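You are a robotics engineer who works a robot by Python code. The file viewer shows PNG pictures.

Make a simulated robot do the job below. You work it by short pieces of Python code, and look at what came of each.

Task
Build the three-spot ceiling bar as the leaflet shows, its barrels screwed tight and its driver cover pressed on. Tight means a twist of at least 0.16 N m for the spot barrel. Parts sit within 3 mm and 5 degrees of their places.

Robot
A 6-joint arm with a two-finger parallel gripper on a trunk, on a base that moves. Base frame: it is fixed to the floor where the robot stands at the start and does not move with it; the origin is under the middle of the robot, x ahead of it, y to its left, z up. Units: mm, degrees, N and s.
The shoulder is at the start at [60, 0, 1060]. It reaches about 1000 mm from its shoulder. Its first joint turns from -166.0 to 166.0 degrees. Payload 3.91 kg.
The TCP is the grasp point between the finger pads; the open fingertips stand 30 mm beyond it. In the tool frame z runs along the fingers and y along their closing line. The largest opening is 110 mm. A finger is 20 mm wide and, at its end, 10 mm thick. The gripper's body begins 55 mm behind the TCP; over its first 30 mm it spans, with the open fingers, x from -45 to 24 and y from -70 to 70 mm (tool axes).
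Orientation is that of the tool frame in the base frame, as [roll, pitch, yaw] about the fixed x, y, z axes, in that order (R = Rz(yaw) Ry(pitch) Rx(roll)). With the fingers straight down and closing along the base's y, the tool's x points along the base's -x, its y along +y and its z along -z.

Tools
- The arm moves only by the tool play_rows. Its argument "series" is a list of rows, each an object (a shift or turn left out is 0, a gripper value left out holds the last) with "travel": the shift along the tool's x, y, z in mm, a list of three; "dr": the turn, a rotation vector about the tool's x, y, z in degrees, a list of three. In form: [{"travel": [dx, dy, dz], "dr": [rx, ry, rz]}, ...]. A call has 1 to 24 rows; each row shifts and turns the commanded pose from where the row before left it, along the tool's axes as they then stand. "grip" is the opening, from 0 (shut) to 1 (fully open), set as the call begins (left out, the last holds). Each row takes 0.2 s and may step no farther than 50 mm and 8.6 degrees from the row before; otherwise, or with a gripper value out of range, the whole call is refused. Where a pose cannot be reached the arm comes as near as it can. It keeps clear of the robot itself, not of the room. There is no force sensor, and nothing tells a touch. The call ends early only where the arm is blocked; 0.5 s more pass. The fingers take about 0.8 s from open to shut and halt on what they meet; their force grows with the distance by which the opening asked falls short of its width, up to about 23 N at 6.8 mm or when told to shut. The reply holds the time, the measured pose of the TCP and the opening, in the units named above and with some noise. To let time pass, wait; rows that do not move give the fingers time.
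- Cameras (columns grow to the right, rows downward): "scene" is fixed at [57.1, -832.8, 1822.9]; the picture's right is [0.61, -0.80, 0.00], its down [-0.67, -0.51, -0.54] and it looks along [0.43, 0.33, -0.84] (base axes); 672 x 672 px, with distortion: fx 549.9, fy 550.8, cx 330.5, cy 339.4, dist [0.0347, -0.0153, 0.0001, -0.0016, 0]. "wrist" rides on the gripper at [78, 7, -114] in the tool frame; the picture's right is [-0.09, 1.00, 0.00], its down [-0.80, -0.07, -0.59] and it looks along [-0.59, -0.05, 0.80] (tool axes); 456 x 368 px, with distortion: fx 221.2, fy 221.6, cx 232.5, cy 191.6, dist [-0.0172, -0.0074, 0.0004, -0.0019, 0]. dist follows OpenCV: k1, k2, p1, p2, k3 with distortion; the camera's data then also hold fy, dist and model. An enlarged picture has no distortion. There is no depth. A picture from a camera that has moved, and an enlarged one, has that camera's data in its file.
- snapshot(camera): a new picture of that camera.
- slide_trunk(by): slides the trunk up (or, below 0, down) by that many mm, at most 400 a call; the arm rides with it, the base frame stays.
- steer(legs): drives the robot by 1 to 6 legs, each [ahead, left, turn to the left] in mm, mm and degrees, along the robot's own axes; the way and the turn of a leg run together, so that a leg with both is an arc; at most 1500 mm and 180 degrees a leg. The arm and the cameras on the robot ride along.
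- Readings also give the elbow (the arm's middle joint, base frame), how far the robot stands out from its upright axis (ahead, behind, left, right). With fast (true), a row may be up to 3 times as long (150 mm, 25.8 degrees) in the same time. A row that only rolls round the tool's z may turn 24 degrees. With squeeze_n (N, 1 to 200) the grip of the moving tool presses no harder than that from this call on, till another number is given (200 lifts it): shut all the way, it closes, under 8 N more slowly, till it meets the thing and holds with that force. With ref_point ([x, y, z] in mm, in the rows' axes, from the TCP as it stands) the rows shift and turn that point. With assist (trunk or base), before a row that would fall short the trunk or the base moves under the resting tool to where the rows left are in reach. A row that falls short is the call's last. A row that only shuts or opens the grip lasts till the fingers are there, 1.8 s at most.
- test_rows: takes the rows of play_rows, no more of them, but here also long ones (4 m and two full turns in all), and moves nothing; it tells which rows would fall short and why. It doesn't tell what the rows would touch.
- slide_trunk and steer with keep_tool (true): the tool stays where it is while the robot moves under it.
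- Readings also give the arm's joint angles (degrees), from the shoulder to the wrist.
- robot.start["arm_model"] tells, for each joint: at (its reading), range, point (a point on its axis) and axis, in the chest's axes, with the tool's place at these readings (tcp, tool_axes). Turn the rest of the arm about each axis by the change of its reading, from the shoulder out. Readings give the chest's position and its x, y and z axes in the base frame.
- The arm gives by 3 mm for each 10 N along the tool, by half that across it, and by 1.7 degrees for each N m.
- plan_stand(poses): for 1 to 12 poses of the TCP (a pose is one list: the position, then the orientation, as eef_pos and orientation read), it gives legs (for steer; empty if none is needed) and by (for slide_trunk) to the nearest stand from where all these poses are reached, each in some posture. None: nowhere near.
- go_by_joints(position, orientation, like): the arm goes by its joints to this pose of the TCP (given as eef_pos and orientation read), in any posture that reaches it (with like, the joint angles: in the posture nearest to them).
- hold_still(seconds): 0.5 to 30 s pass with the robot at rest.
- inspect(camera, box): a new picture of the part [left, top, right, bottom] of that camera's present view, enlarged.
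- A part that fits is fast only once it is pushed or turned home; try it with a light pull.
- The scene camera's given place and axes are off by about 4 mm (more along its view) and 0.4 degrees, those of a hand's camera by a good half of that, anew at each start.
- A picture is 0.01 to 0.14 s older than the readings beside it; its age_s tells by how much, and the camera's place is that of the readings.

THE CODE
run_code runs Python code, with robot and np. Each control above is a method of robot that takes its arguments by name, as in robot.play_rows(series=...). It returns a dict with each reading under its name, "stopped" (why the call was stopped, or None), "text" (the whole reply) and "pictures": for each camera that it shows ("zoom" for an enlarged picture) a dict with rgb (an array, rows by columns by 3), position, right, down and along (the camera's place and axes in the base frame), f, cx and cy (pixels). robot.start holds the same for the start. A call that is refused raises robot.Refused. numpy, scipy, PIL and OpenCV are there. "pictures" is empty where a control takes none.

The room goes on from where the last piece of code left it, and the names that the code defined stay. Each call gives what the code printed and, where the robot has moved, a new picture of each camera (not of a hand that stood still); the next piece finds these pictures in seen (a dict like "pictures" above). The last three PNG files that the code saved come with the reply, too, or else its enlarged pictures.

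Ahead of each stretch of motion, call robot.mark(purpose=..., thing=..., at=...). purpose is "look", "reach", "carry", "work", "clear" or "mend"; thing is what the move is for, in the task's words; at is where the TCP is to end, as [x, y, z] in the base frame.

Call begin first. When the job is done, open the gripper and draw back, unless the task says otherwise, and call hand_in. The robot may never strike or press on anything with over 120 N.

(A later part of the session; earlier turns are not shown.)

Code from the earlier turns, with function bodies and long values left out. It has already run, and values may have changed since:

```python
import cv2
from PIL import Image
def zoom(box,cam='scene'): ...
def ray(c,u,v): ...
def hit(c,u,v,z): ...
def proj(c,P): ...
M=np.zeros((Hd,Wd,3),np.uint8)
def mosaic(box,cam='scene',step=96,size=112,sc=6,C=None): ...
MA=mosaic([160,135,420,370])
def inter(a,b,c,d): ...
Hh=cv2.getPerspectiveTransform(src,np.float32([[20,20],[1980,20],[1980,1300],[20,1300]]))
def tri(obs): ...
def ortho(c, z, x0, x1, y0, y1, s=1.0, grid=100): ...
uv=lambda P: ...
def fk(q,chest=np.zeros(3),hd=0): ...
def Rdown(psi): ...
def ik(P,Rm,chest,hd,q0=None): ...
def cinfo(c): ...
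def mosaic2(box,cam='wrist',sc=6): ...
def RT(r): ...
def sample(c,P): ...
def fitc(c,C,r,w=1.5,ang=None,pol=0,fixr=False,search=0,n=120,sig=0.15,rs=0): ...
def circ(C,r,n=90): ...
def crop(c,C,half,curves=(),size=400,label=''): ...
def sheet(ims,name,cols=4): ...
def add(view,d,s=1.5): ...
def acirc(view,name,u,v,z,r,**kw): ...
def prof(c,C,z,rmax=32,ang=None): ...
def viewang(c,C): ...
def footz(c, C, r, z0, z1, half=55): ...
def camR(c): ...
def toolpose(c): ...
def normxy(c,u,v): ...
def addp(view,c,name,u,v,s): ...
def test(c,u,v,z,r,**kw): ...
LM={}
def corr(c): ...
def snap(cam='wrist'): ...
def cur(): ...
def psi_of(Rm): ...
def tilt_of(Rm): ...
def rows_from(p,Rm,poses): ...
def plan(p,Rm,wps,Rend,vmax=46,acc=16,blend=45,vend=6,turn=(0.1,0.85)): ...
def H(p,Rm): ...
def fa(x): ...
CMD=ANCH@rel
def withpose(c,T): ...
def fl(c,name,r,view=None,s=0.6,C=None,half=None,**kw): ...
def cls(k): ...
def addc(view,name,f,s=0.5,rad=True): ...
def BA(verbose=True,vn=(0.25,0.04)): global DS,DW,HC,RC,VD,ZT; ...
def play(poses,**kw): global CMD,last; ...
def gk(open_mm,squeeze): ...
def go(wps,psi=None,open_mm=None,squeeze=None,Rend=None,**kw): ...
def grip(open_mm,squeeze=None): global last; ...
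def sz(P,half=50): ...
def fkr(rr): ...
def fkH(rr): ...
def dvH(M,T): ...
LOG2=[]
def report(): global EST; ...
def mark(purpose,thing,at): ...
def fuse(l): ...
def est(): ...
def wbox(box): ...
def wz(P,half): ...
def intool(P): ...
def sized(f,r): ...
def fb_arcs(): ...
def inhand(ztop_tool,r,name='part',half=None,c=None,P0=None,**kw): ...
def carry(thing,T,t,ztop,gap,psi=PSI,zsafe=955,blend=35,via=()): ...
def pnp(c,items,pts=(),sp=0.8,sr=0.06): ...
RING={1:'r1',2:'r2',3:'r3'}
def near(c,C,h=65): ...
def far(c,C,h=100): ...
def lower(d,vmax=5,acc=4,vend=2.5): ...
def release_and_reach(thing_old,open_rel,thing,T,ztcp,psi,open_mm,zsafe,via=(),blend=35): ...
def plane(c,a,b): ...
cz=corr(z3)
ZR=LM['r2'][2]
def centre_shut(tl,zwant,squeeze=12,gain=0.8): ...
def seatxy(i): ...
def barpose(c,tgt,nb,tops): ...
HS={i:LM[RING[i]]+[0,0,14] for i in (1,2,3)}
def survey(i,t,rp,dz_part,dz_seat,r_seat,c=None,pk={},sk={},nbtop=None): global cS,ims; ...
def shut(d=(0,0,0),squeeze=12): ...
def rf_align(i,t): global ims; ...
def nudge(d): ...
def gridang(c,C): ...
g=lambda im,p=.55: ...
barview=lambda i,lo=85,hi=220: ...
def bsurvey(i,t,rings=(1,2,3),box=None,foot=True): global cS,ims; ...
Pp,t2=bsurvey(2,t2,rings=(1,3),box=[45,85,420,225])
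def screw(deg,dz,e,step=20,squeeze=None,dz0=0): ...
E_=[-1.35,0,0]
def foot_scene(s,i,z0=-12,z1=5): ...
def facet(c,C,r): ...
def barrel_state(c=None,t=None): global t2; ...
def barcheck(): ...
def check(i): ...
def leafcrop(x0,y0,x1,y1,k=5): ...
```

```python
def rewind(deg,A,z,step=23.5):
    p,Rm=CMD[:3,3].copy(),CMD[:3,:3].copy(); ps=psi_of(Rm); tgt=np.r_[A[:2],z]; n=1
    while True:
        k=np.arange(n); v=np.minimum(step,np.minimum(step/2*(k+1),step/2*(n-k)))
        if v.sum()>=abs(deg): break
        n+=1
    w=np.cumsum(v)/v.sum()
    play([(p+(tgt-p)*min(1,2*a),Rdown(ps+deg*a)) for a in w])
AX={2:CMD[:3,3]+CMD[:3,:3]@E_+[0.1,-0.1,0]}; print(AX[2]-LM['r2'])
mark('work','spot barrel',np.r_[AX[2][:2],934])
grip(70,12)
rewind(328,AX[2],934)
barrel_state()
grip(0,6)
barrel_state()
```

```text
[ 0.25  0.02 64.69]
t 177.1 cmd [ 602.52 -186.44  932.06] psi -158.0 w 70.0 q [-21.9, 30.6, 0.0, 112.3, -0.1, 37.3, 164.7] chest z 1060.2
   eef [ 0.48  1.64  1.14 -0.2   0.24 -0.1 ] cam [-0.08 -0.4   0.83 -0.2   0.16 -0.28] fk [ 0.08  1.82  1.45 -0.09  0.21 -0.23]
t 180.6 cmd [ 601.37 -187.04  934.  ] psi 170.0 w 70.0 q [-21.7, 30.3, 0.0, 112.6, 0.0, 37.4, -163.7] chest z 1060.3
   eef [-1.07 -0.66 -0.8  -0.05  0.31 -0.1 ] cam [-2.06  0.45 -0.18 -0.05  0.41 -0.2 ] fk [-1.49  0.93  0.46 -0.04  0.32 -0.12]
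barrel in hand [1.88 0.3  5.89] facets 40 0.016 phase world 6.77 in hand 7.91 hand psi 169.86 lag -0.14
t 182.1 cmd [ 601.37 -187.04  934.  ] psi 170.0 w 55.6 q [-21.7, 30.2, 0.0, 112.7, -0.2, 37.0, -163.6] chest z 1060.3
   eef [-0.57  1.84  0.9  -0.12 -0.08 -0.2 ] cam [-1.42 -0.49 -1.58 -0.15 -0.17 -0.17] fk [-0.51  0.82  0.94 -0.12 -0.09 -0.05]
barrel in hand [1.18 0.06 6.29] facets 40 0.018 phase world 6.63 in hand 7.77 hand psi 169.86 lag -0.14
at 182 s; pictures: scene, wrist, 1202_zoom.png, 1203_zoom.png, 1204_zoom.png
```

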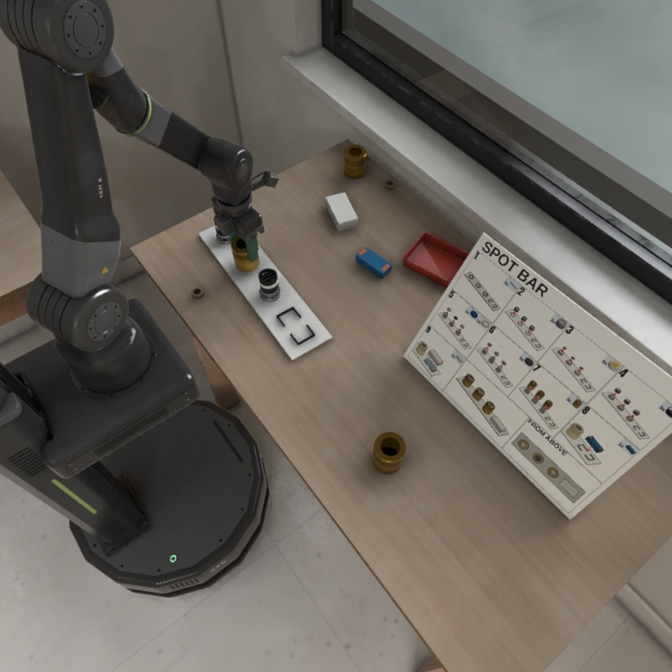

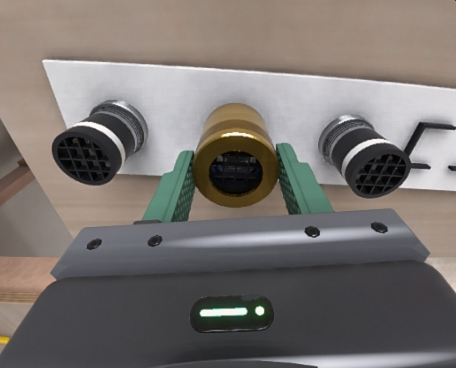

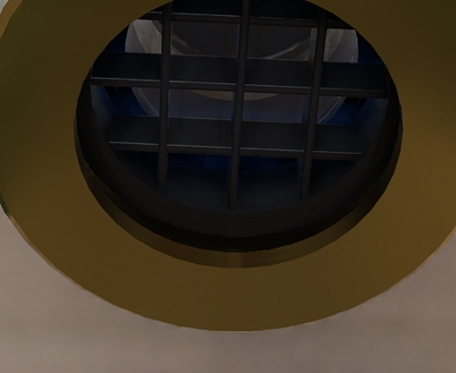

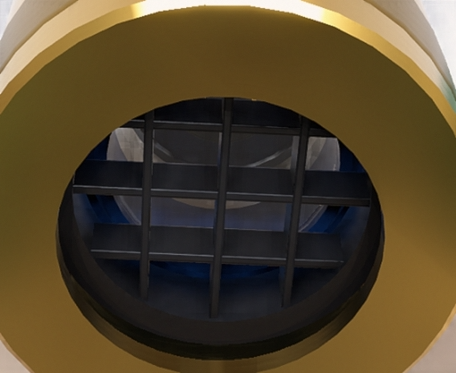

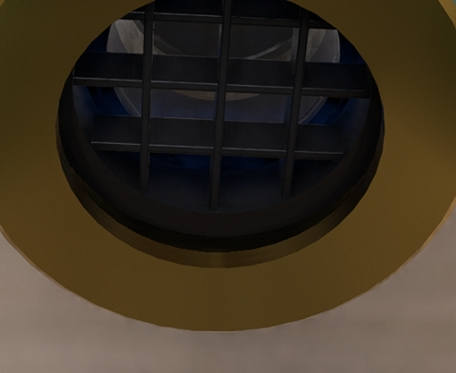

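```python
E_=[0.35,0,0]
screw(130,-0.7,E_,step=23,dz0=-1.0)
check(2)
```

```text
t 184.1 cmd [ 601.98 -186.88  932.3 ] psi 40.0 w 55.6 q [-21.6, 30.5, 0.0, 112.4, 0.1, 37.2, -33.7] chest z 1060.3
   eef [ 0.42  1.38  0.1   0.08  0.06 -0.1 ] cam [ 0.22 -0.79 -0.02 -0.07  0.15 -0.3 ] fk [-0.12  0.81  1.5   0.03  0.13 -0.3 ]
foot -4.55
barrel in hand [1.24 0.08 6.22] facets 40 0.021 phase world 2.58 in hand 7.81 hand psi 39.77 lag -0.23
bar corners moved (-0.10 -0.01 q1.00) (-0.03 0.01 q1.00) (-0.04 -0.05 q1.00)
at 184 s; pictures: scene, wrist, s2.png
```

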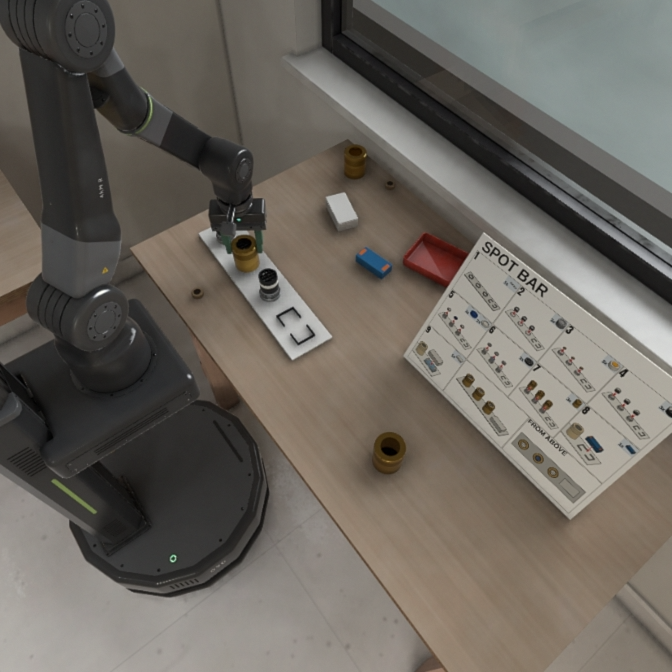

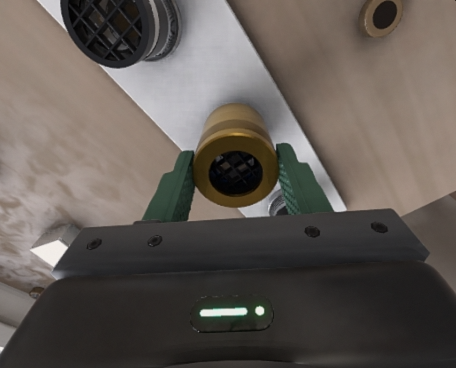

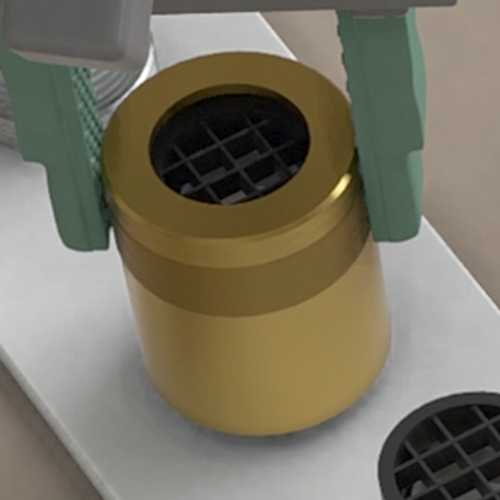

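```python
screw(100,-0.55,E_,step=23,dz0=-0.8)
barrel_state()
barcheck()
```

```text
t 185.6 cmd [ 601.89 -187.41  930.95] psi -60.0 w 55.6 q [-21.6, 30.5, 0.0, 112.5, 0.1, 36.9, 65.9] chest z 1060.3
   eef [0.71 0.61 1.45 0.09 0.05 0.1 ] cam [-0.08 -0.16  0.77  0.03  0.06  0.11] fk [-0.06  0.81  2.59  0.08 -0.08  0.1 ]
barrel in hand [1.19 0.05 6.26] facets 40 0.02 phase world 1.79 in hand 7.69 hand psi -59.90 lag 0.10
bar corners moved (-0.11 -0.01 q1.00) (-0.03 0.00 q1.00) (-0.03 -0.04 q1.00)
at 186 s; pictures: scene, wrist, 1223_zoom.png, 1224_zoom.png, 1225_zoom.png
```

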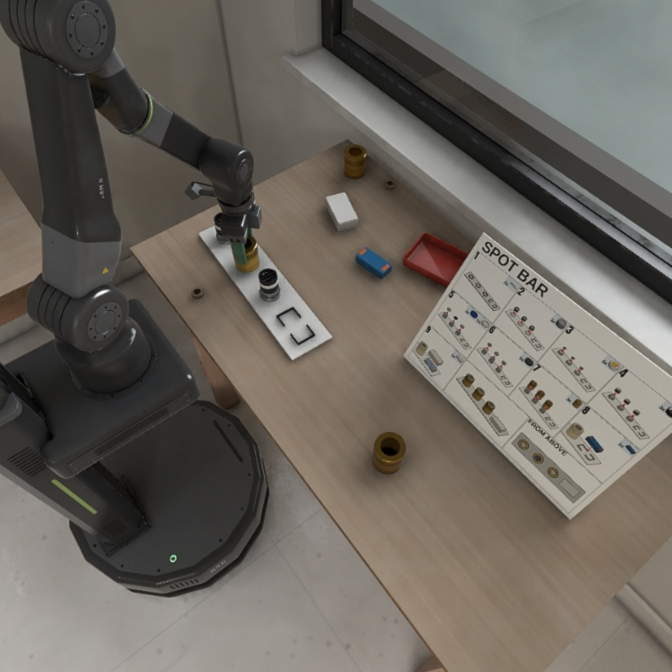

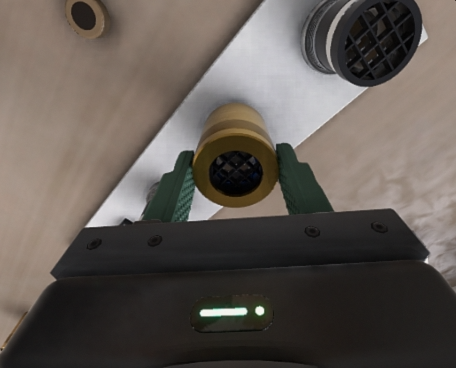

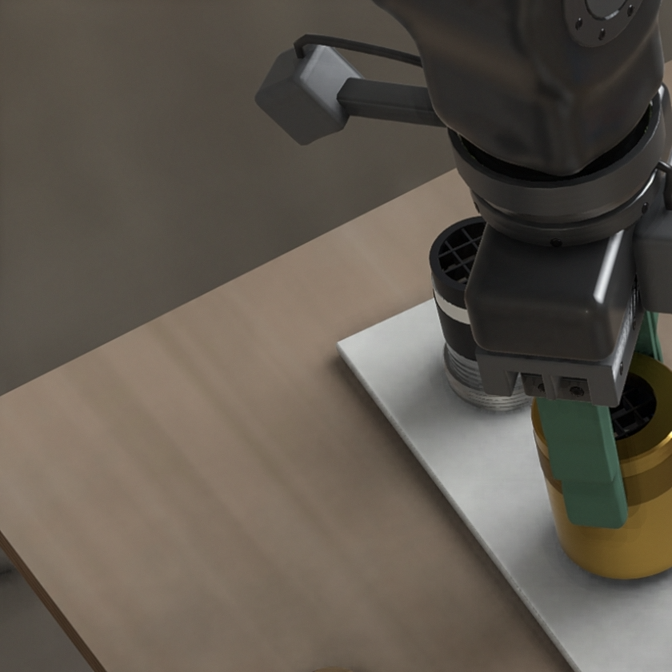

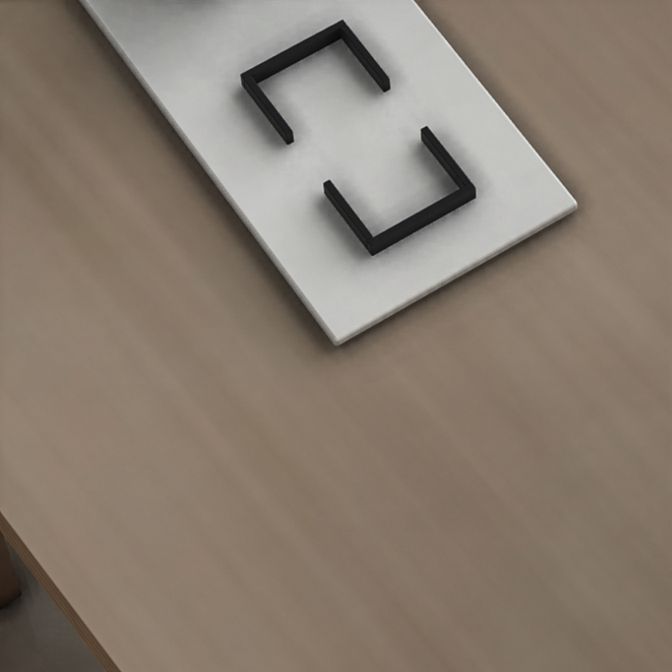

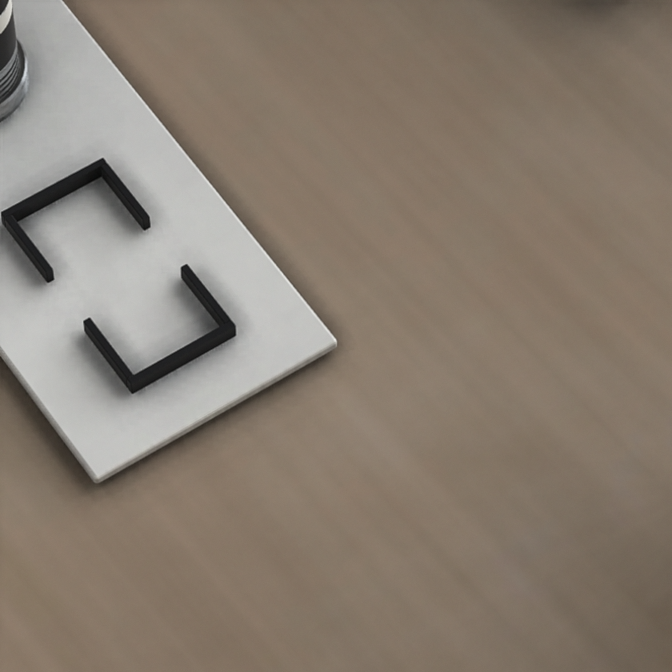

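```python
screw(98,-0.55,E_,step=23)
check(2)
```

```text
t 187.2 cmd [ 601.39 -187.23  930.4 ] psi -158.0 w 55.6 q [-21.7, 30.5, 0.0, 112.7, -0.1, 36.8, 164.2] chest z 1060.2
   eef [-0.59  0.13  1.    0.06  0.13  0.2 ] cam [-2.24 -0.37  0.76  0.1   0.08 -0.16] fk [-0.53  0.8   2.48 -0.05  0.02  0.06]
foot -5.6
barrel in hand [1.2  0.06 6.18] facets 40 0.023 phase world 2.83 in hand 7.80 hand psi -157.97 lag 0.03
bar corners moved (-0.10 -0.02 q1.00) (-0.03 0.01 q1.00) (-0.03 -0.04 q1.00)
at 187 s; pictures: scene, wrist, s2.png
```

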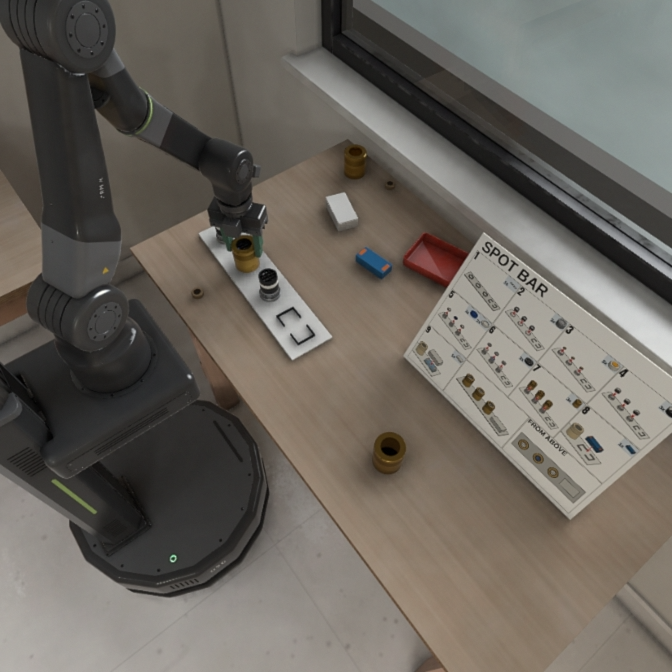

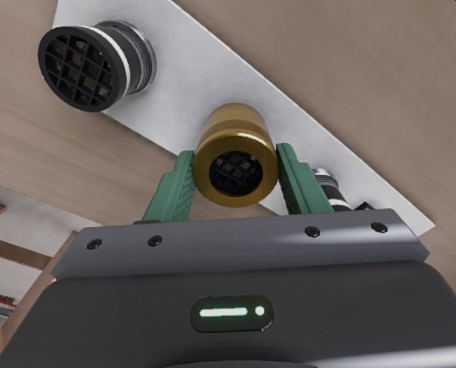

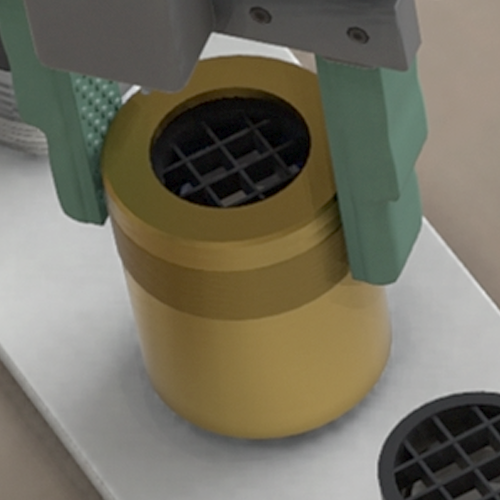

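```python
def barrel_state(c=None):
    global t2
    P=(est()@np.r_[t2,1])[:3]; c=c or wz(P,24); f=fitc(c,P,17.42,search=2.5,rs=.3); t2=intool(sized(f,17.42))
    n,amp,ph=facet(c,f['C'],f['r']); ps=psi_of(est()[:3,:3]); lag=(ps-psi_of(CMD[:3,:3])+180)%360-180; ih=(ph-ps)%9
    print('  barrel in hand',t2,'facets',n,amp,'world',ph,'in hand %.2f'%ih,'lag %.2f'%lag); return ih,lag,ph
BARP=(np.array([603.5,-29,857.]),np.array([469.7,-427.4,857.]),np.array([563,-459,857.]))
def barcheck(which=(0,1)):
    out=[]; mx=0
    for P in [BARP[k] for k in which]:
        s=sz(P); n=120; xs=np.linspace(-15,15,n); X,Y=np.meshgrid(xs,xs); Pg=np.stack([P[0]+X,P[1]+Y,P[2]+0*X],-1)
        A=sample(corr(MA),Pg)[0].mean(2); B=sample(s,Pg)[0].mean(2); A=(A-A.mean())/A.std(); B=(B-B.mean())/B.std()
        try:
            cc,Wm=cv2.findTransformECC(A.astype(np.float32),B.astype(np.float32),np.eye(2,3,dtype=np.float32),cv2.MOTION_TRANSLATION); d=Wm[:,2]*30/(n-1)
            out.append('(%.2f %.2f q%.2f)'%(*d,cc)); mx=max(mx,np.hypot(*d) if cc>.9 else 99)
        except Exception as ex: out.append('none'); mx=99
    print('  bar corners moved',*out); return mx
def regrip(i,z,sq=6,deg=328):
    grip(70,12); rewind(deg,AX[i],z); grip(0,sq)
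def run(i,chunks,press=-1.6):
    ih0,_,_=barrel_state(); e=[float(np.clip(t2[0]-0.75,-2,2)),0,0]
    for k,d in enumerate(chunks):
        screw(d,-d/180,e,step=23,dz0=press if k==0 else 0)
        ih,lag,ph=barrel_state(); mv=barcheck(); s=sz(LM[RING[i]]+[0,0,30]); print('  foot',foot_scene(s,i))
        if abs((ih-ih0+4.5)%9-4.5)>0.4 or lag>0.5 or mv>0.6: print('STOP after chunk',k); break
    sheet([g(crop(s,LM[RING[i]]+[0,0,25],55,[],500),.7)],'s2.png',1)
regrip(2,932)
run(2,[110,110,108])
```

```text
t 188.4 cmd [ 601.39 -187.23  930.4 ] psi -158.0 w 69.9 q [-21.8, 30.8, 0.0, 112.6, -0.1, 36.7, 164.3] chest z 1060.3
   eef [0.41 1.33 1.9  0.06 0.13 0.2 ] cam [ 0.35 -0.1   0.39  0.04  0.   -0.07] fk [ 0.12  1.8   1.06 -0.08  0.12  0.06]
t 191.9 cmd [ 601.37 -187.04  932.  ] psi 170.0 w 69.9 q [-21.8, 30.6, 0.0, 112.7, -0.3, 36.7, -163.7] chest z 1060.3
   eef [-0.57  0.34  0.5  -0.12 -0.08  0.2 ] cam [ 0.83  0.77 -0.09 -0.17 -0.1   0.13] fk [-0.08  1.04  0.52 -0.19  0.    0.22]
t 193.4 cmd [ 601.37 -187.04  932.  ] psi 170.0 w 55.9 q [-21.9, 30.7, 0.0, 112.5, -0.4, 37.0, -163.6] chest z 1060.3
   eef [-0.37 -0.06  0.6  -0.26  0.25  0.1 ] cam [-1.2  -0.54  0.23 -0.22  0.16  0.21] fk [ 0.51  1.17  0.61 -0.25  0.19  0.29]
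  barrel in hand [0.49 0.12 6.08] facets 40 0.021 world 2.75 in hand 3.55 lag 0.20
t 195.2 cmd [ 600.99 -187.22  929.79] psi 60.0 w 55.9 q [-21.6, 30.8, 0.0, 112.5, 0.0, 36.8, -53.9] chest z 1060.3
   eef [-0.19  0.02  0.71  0.01  0.22 -0.  ] cam [-0.35 -1.06  1.75 -0.16  0.09 -0.2 ] fk [ 0.5   0.75  2.08 -0.02  0.1  -0.02]
  barrel in hand [0.47 0.07 5.82] facets 40 0.023 world 0.54 in hand 3.61 lag -0.07
  bar corners moved (-0.10 -0.01 q1.00) (-0.03 0.01 q1.00)
  foot -6.2
t 196.9 cmd [ 600.95 -186.8   929.18] psi -50.0 w 55.9 q [-21.7, 30.9, 0.0, 112.5, 0.1, 36.7, 55.8] chest z 1060.3
   eef [-0.25  0.5   2.62  0.08  0.06  0.3 ] cam [-1.08  0.85  2.11  0.22  0.08  0.2 ] fk [0.74 0.9  1.9  0.06 0.12 0.3 ]
  barrel in hand [0.5  0.06 5.81] facets 40 0.02 world 7.99 in hand 3.72 lag 0.27
  bar corners moved (-0.10 -0.02 q1.00) (-0.04 0.01 q1.00)
  foot -6.75
t 198.6 cmd [ 601.35 -186.9   928.58] psi -158.0 w 55.9 q [-21.6, 30.9, 0.0, 112.6, 0.1, 36.4, 163.8] chest z 1060.3
   eef [ 0.45 -0.5   1.72  0.04 -0.09  0.2 ] cam [-0.53 -0.06  0.44 -0.02 -0.14  0.17] fk [ 0.33  0.76  2.28  0.06 -0.09  0.21]
  barrel in hand [0.48 0.06 5.8 ] facets 40 0.021 world 7.61 in hand 3.42 lag 0.19
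  bar corners moved (-0.09 -0.01 q1.00) (-0.03 0.01 q1.00)
  foot -7.35
at 199 s; pictures: scene, wrist, s2.png
```

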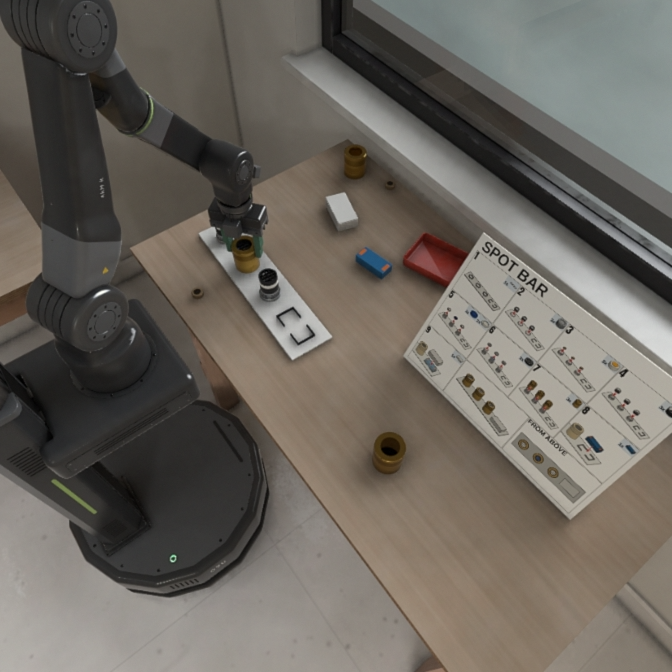

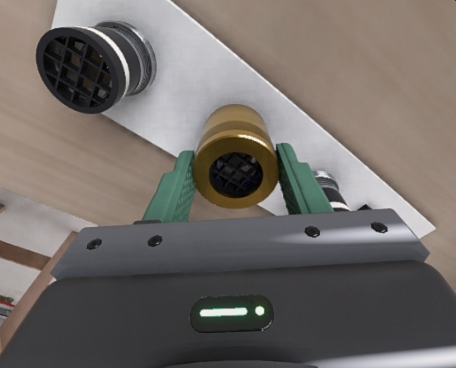

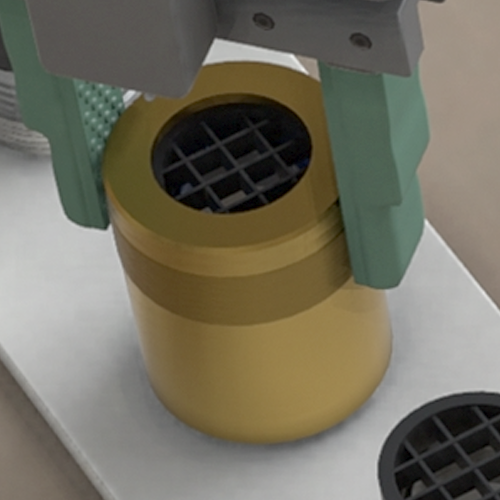

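```python
regrip(2,930)
run(2,[70,25,25,25,25,30,30,30])
```

```text
t 199.4 cmd [ 601.35 -186.9   928.58] psi -158.0 w 69.7 q [-21.6, 31.2, 0.0, 112.6, 0.1, 36.2, 163.9] chest z 1060.2
   eef [0.35 0.7  0.02 0.   0.   0.2 ] cam [ 0.3  -0.46  0.25  0.07 -0.11  0.15] fk [0.81 0.72 0.17 0.05 0.03 0.1 ]
t 202.9 cmd [ 601.37 -187.04  930.  ] psi 170.0 w 69.7 q [-21.8, 31.0, 0.0, 112.5, -0.1, 36.8, -163.9] chest z 1060.3
   eef [-0.37  0.24 -1.1  -0.15  0.33  0.1 ] cam [-0.11  0.57  0.24 -0.06  0.27  0.15] fk [ 0.26  1.61  0.54 -0.1   0.31  0.26]
t 204.4 cmd [ 601.37 -187.04  930.  ] psi 170.0 w 55.7 q [-21.7, 31.0, 0.0, 112.4, 0.1, 36.8, -164.2] chest z 1060.2
   eef [ 0.93 -0.16  0.6   0.02  0.1   0.3 ] cam [-0.22  0.02  0.96  0.07  0.18  0.15] fk [0.97 1.04 0.55 0.05 0.23 0.29]
  barrel in hand [-0.2   0.08  5.79] facets 40 0.021 world 8.07 in hand 8.82 lag 0.25
t 205.8 cmd [ 600.6  -187.81  928.01] psi 100.0 w 55.7 q [-21.5, 31.0, 0.0, 112.6, 0.2, 36.3, -94.4] chest z 1060.3
   eef [ 1.9  -0.49  1.39  0.12 -0.08  0.2 ] cam [ 0.72  0.6   1.03  0.11 -0.01  0.04] fk [ 1.32  1.13  2.04  0.13 -0.07  0.23]
  barrel in hand [-0.12  0.06  5.71] facets 40 0.024 world 0.95 in hand 8.79 lag 0.16
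  bar corners moved (-0.10 -0.01 q1.00) (-0.04 0.02 q1.00)
  foot -7.75
t 206.9 cmd [ 600.19 -187.79  927.87] psi 75.0 w 54.0 q [-21.7, 31.1, 0.0, 112.7, -0.1, 36.1, -68.9] chest z 1060.3
   eef [ 1.11  2.59 -0.17  0.03  0.1   0.1 ] cam [ 0.87  1.52  1.63 -0.06  0.04  0.09] fk [ 1.81  1.96  1.44 -0.07 -0.08  0.17]
  barrel in hand [1.06 0.06 4.77] facets 40 0.021 world 4.4 in hand 1.28 lag 0.12
  bar corners moved (-0.10 -0.01 q1.00) (-0.04 0.01 q1.00)
  foot -7.8
STOP after chunk 1
at 207 s; pictures: scene, wrist, s2.png
```

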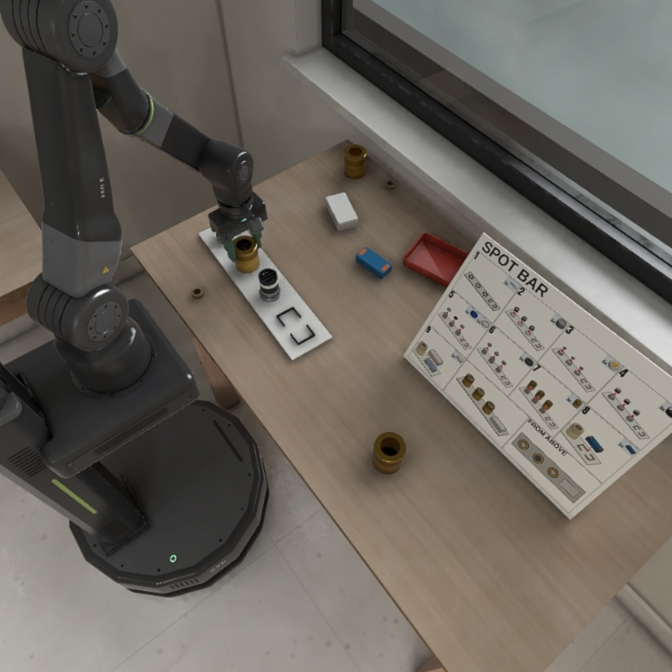

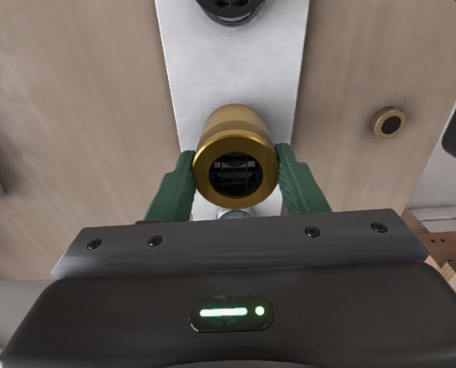

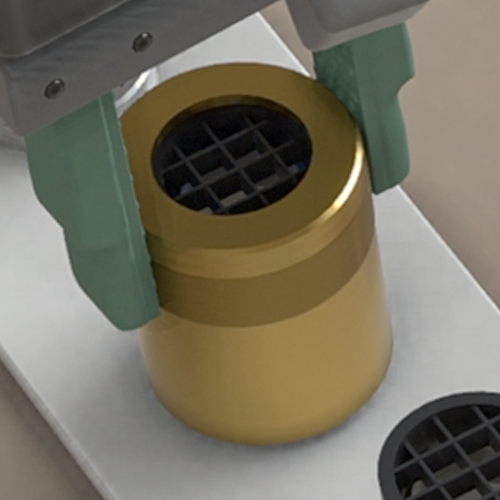

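```python
def lag(): 
    l=LOG2[-1]; v=[dvH(l[k],l['cmd'])[5] for k in('eef','cam','fk')]; print('  yaw lag',np.array(v),'mean %.2f'%(np.mean(v)+0.03))
screw(10,0,[0.3,0,0],step=6,squeeze=12,dz0=-0.8)
lag(); barrel_state(); barcheck(); s=sz(LM['r2']+[0,0,30]); print('  foot',foot_scene(s,2))
sheet([g(crop(s,LM['r2']+[0,0,25],55,[],500),.7)],'s2.png',1)
```

```text
t 208.0 cmd [ 600.23 -187.81  927.07] psi 65.0 w 54.0 q [-21.7, 31.1, 0.0, 112.7, 0.0, 36.1, -59.4] chest z 1060.3
   eef [1.17 2.61 0.63 0.   0.   0.7 ] cam [ 0.94  0.67  1.76 -0.14  0.01  0.55] fk [ 1.75  2.31  2.17 -0.01 -0.07  0.6 ]
  yaw lag [0.7  0.55 0.6 ] mean 0.64
  barrel in hand [1.08 0.06 4.74] facets 40 0.02 world 3.95 in hand 1.34 lag 0.61
  bar corners moved (-0.10 -0.01 q1.00) (-0.04 0.01 q1.00)
  foot -7.85
at 208 s; pictures: scene, wrist, s2.png
```

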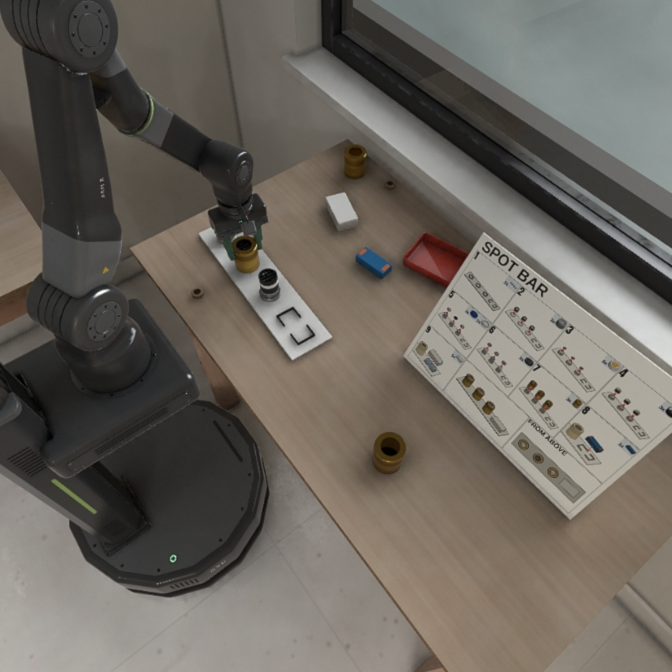

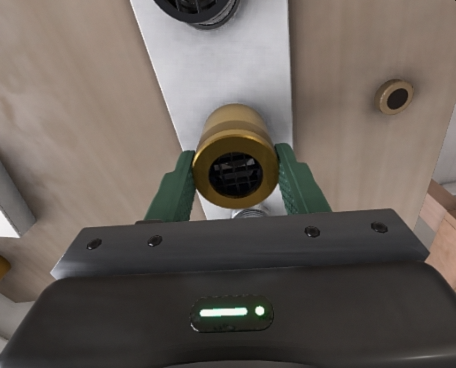

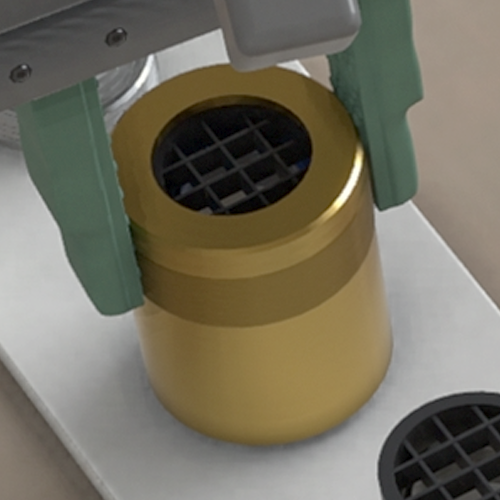

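```python
screw(5.5,0,[0.3,0,0],step=6)
lag(); barrel_state(); barcheck(); s=sz(LM['r2']+[0,0,30]); print('  foot',foot_scene(s,2))
sheet([g(crop(s,LM['r2']+[0,0,25],55,[],500),.7)],'s2.png',1)
```

```text
t 208.8 cmd [ 600.26 -187.83  927.07] psi 59.5 w 54.5 q [-21.6, 31.1, 0.0, 112.7, 0.1, 36.1, -54.4] chest z 1060.3
   eef [ 1.04  2.33  0.53 -0.   -0.    0.9 ] cam [ 0.89  0.68  1.52 -0.05 -0.05  0.81] fk [ 1.46  1.77  2.11  0.05 -0.07  0.91]
  yaw lag [0.9  0.81 0.91] mean 0.90
  barrel in hand [0.85 0.11 4.7 ] facets 40 0.021 world 8.27 in hand 1.90 lag 0.87
  bar corners moved (-0.09 -0.01 q1.00) (-0.04 0.02 q1.00)
  foot -7.9
at 209 s; pictures: scene, wrist, s2.png
```

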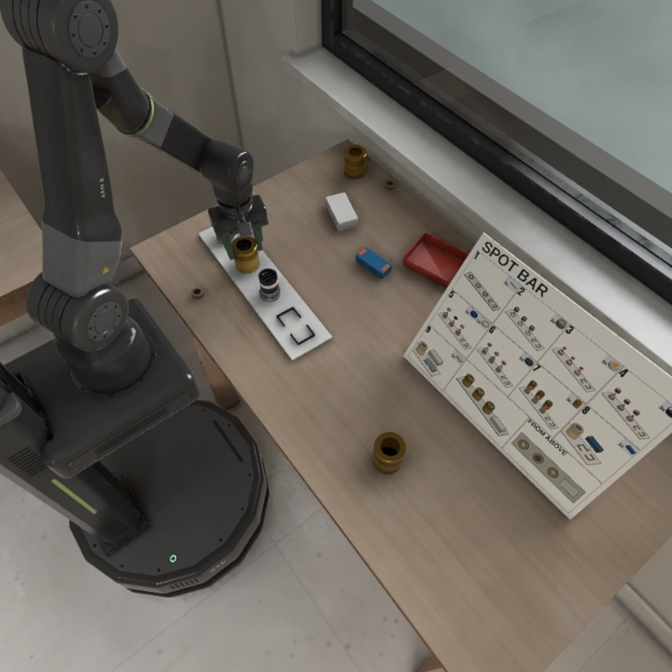

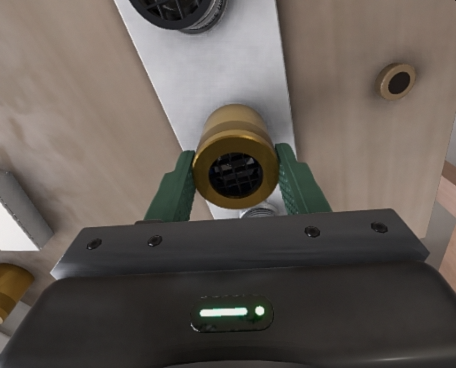

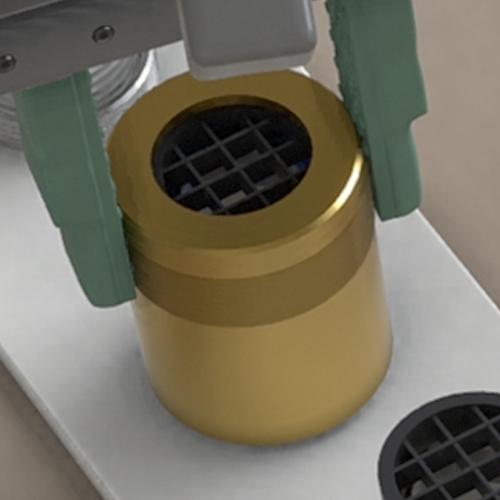

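```python
print('window frame foot',uv(hit(cz,175,92,928)),uv(hit(cz,672,455,928)))
p=CMD[:3,3].copy(); mark('clear','spot barrel',[p[0],p[1],985]); grip(74,14)
tgt=LM['bA']+[0,0,8.5]; mark('reach','spot barrel',tgt)
go([np.r_[p[:2],982],np.r_[tgt[:2],982],tgt],psi=120,open_mm=76,blend=26,vend=3,acc=15,turn=(0.12,0.85))
c=wz(LM['bA'],40); ims=[]
f=fl(c,'bA',17.42,search=4,pol=0); tl=intool(sized(f,17.42)); print(intool(f['C']),tl)
s=sz(LM['r2']); print('foot',foot_scene(s,2)); ims.append(g(crop(s,LM['r2']+[0,0,25],50,[],400),.7))
ims.append(crop(c,f['C'],36,[],400))
sheet(ims,'s.png',3)
```

```text
window frame foot [1215.23  486.85  928.  ] [1223.58 -109.99  928.  ]
t 209.5 cmd [ 600.26 -187.83  927.07] psi 59.5 w 74.4 q [-21.5, 31.3, 0.0, 112.8, 0.1, 35.8, -53.5] chest z 1060.2
   eef [ 0.44 -0.37 -0.17 -0.04  0.14 -0.2 ] cam [ 1.55 -0.19 -0.68  0.01  0.03 -0.18] fk [ 1.09  0.71  0.46  0.06 -0.07 -0.11]
t 213.7 cmd [1005.9  -193.67  923.07] psi 120.0 w 76.5 q [-18.0, 75.8, 0.0, 19.6, 0.0, 84.6, -117.7] chest z 1059.6
   eef [ 0.9   2.47 -0.57 -0.15  0.26  0.1 ] cam [-0.61 -0.28 -0.71 -0.1   0.14  0.1 ] fk [ 1.11  1.26  0.36 -0.01  0.11  0.18]
bA [1006.91 -194.36  914.57] d [ 1.   -0.69  0.  ] r 17.36 inl 0.93
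[1.97 0.12 7.86] [1.72 0.11 8.26]
foot -7.75
at 214 s; pictures: scene, wrist, s.png
```

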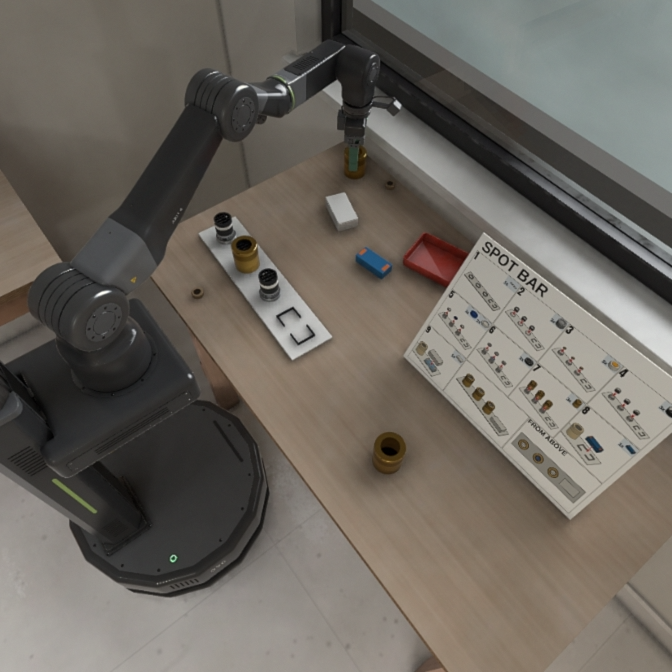

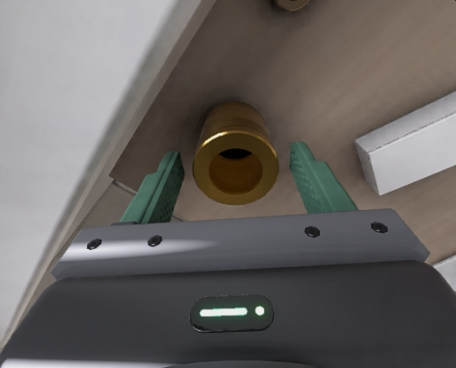

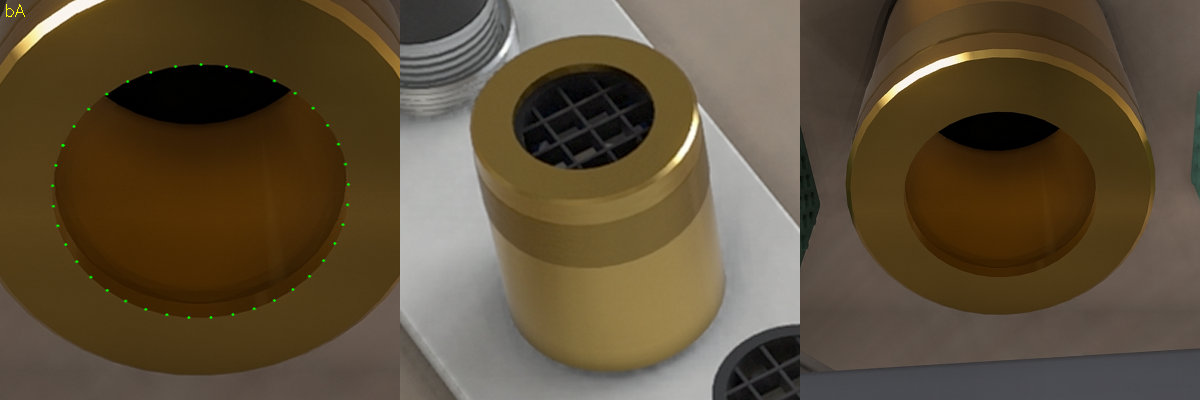

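```python
centre_shut(tl-[0.75,0,0],7,squeeze=14,gain=0.9)
ims=[]
t=inhand(7,17.42,half=28,ang=None,pol=0)
carry('spot barrel',HS[1]+[0.9,-0.9,0],t,ZR+55,68,psi=182,zsafe=1008,blend=35)
Pp,t2=bsurvey(1,t,rings=(1,2,3)[::2],box=[180,60,456,218])
s=sz(LM['r1']+[0,0,50]); Cf=(cS['tool']@np.r_[t2+[0,0,63.8],1])[:3]
fs=fitc(s,Cf,28,ang=near(s,Cf,70),fixr=True,search=2); print('scene foot',fs['C']-LM['r1'],fs['inl'])
sheet([g(crop(s,LM['r1']+[0,0,55],60,[circ(Cf,28,50),circ(LM['r1'],22.65,40)],600),.7)],'s2.png',1)
```

```text
t 215.2 cmd [1006.26 -194.48  921.8 ] psi 120.0 w 55.1 q [-17.9, 75.8, 0.0, 20.1, 0.1, 84.2, -117.8] chest z 1059.6
   eef [-0.46  1.38 -1.3  -0.01  0.22  0.1 ] cam [-0.5   1.   -0.17  0.1   0.19  0.13] fk [-0.35  1.15 -1.65  0.09  0.22  0.17]
part [1005.62 -193.1   914.07] d [-0.14  0.18  0.  ] r 17.54 inl 0.93
  in hand [0.31 0.06 6.16]  at assumed z [-0.23  0.03  7.  ]
t 219.2 cmd [633.55 -93.13 996.53] psi -178.0 w 55.1 q [-34.9, 25.9, 0.0, 103.5, 0.1, 50.5, -162.7] chest z 1060.4
   eef [ 1.35  1.73 -0.73  0.1  -0.1   0.  ] cam [ 0.47  0.5  -0.62  0.1   0.   -0.08] fk [ 0.41  2.39  0.18  0.08 -0.04  0.02]
r1 [633.91 -92.58 867.36] d [ 0.95 -0.3   0.  ] r 22.65 inl 1.00
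r3 [ 570.53 -282.1   867.38] d [ 1.27 -0.26  0.  ] r 22.65 inl 0.98
part [634.82 -92.05 989.7 ] d [0.05 0.01 0.  ] r 17.42 inl 0.98
  in hand [0.35 0.05 6.17]  at assumed z [0.36 0.05 6.16]
  pnp [-0.9   0.31  0.16 -0.01  0.01 -0.07] cost 2.2 hand-cmd [ 0.01  1.43 -0.51  0.09 -0.04 -0.09]
TOP-collar [  0.96   0.55 122.49]
foot [634.13 -91.51 926.05] d [0.17 0.12 0.  ] r 28.00 inl 0.97
FOOT-collar [ 1.17  0.77 58.69] model [ 1.    0.65 58.69]
scene foot [ 0.49  0.33 58.69] 0.8333333333333334
at 219 s; pictures: scene, wrist, s.png, s2.png
```

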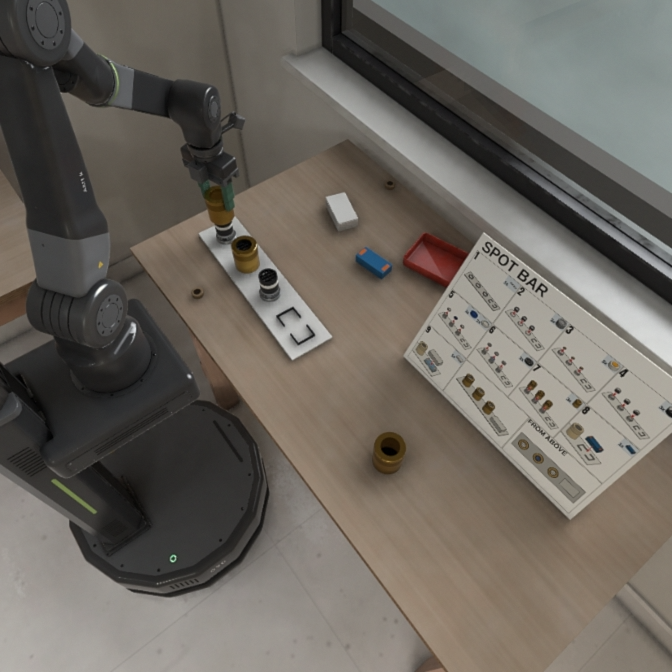

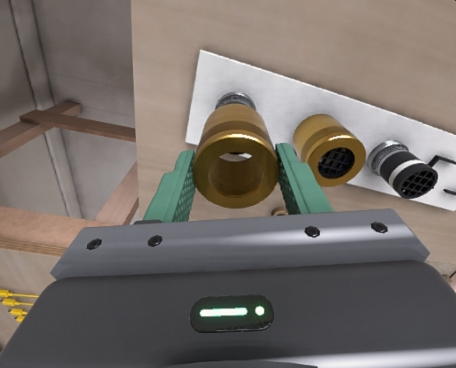

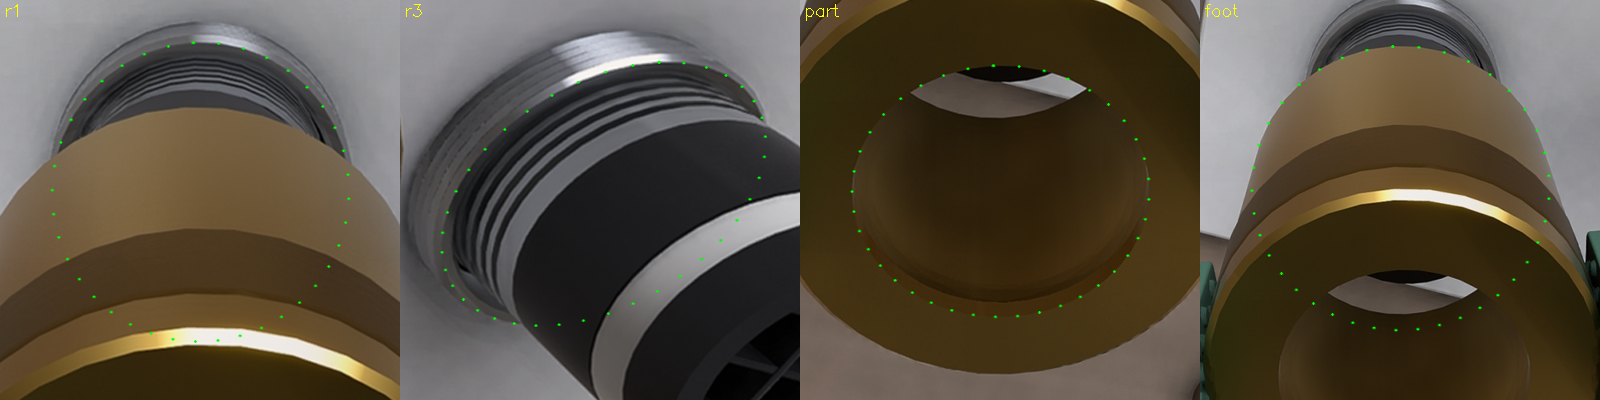

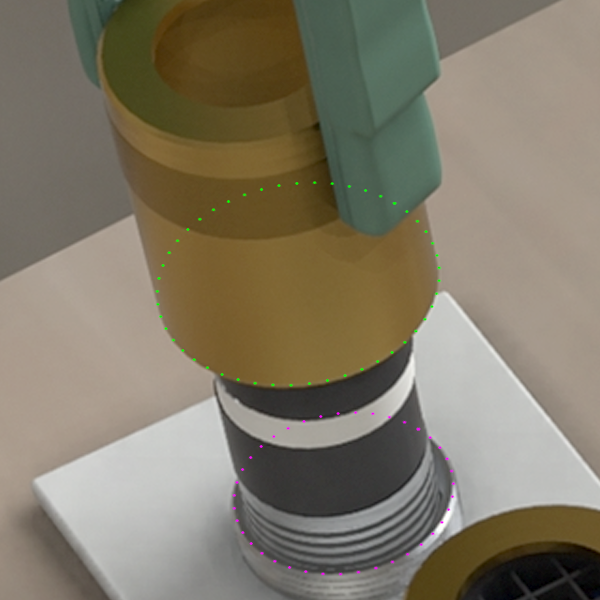

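```python
p=CMD[:3,3].copy()
go([p+[-0.3,0.1,-4],p+[-0.3,0.1,-63.5]],vmax=12,acc=3,vend=1.5,blend=2)
s=sz(LM['r1']+[0,0,30]); print('foot',foot_scene(s,1)); barrel_state()
Cf=LM['r1']+[0,0,-2]; fs=fitc(s,Cf,28,ang=near(s,Cf,70),fixr=True,search=2); print('scene foot',fs['C']-LM['r1'],fs['inl'])
sheet([g(crop(s,LM['r1']+[0,0,25],55,[circ(Cf,28,50)],600),.7)],'s2.png',1)
```

```text
t 221.0 cmd [633.25 -93.03 933.03] psi -178.0 w 55.1 q [-34.8, 33.2, 0.0, 106.4, 0.0, 40.4, -162.7] chest z 1060.6
   eef [-0.45  1.53  2.97  0.   -0.1  -0.  ] cam [-0.32 -0.56  3.44 -0.03  0.05 -0.14] fk [-0.23  1.09  3.31 -0.02 -0.   -0.02]
foot -1.95
  barrel in hand [0.44 0.06 6.1 ] facets 40 0.019 world 8.9 in hand 6.95 lag -0.05
scene foot [-0.09  0.18 -2.  ] 0.55
at 221 s; pictures: scene, wrist, s2.png
```

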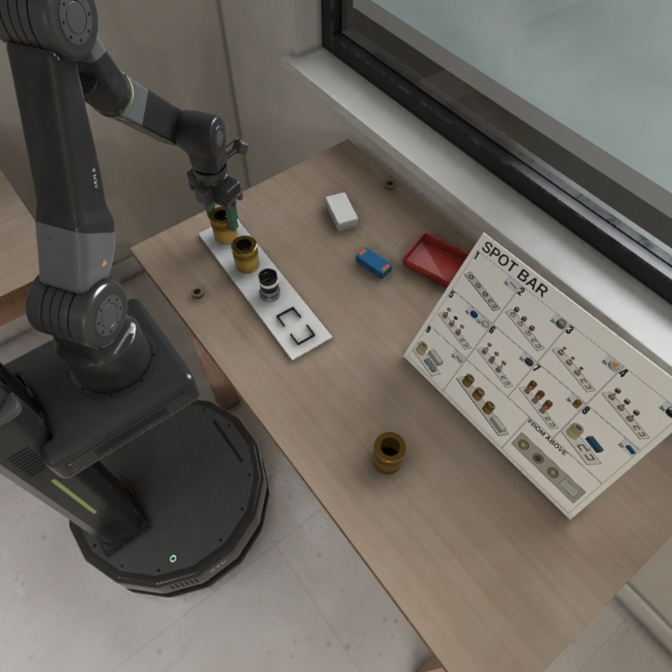

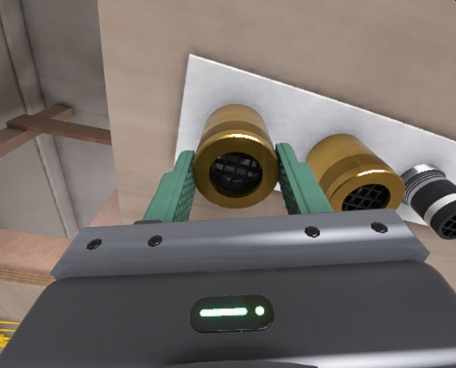

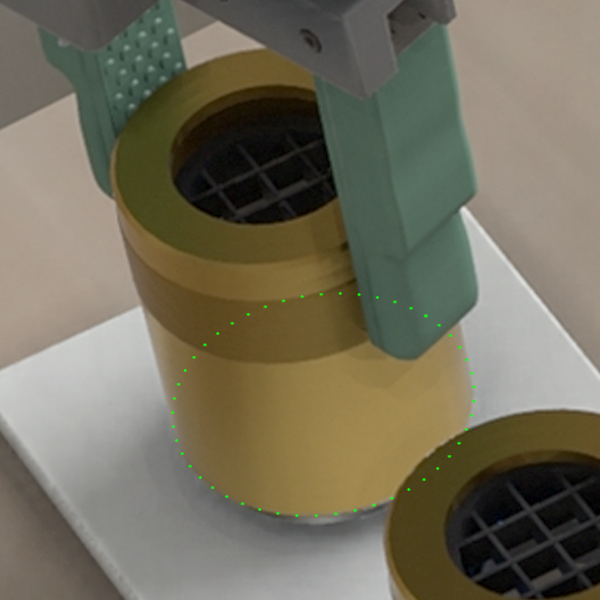

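```python
E_=[-0.35,0,0]
AX[1]=CMD[:3,3]+CMD[:3,:3]@E_; print(AX[1]-LM['r1'])
mark('work','spot barrel',np.r_[AX[1][:2],928])
screw(327,-1.8,E_,step=23,squeeze=9,dz0=0.5)
barrel_state(); barcheck((1,2)); s=sz(LM['r1']+[0,0,30]); print('foot',foot_scene(s,1))
sheet([g(crop(s,LM['r1']+[0,0,25],55,[],500),.7)],'s2.png',1)
```

```text
[-0.06 -0.76 65.67]
t 224.6 cmd [633.18 -92.84 931.73] psi -145.0 w 55.1 q [-34.8, 33.4, 0.0, 106.4, 0.1, 40.2, 164.0] chest z 1060.4
   eef [-0.08  0.24  2.07  0.08  0.06 -0.  ] cam [-2.35  0.07  2.15  0.11  0.05 -0.05] fk [0.13 0.2  2.99 0.02 0.02 0.21]
  barrel in hand [0.44 0.05 6.08] facets 40 0.024 world 5.94 in hand 6.89 lag 0.05
  bar corners moved (-0.02 0.05 q1.00) (-0.01 0.01 q1.00)
foot -3.75
at 225 s; pictures: scene, wrist, s2.png
```

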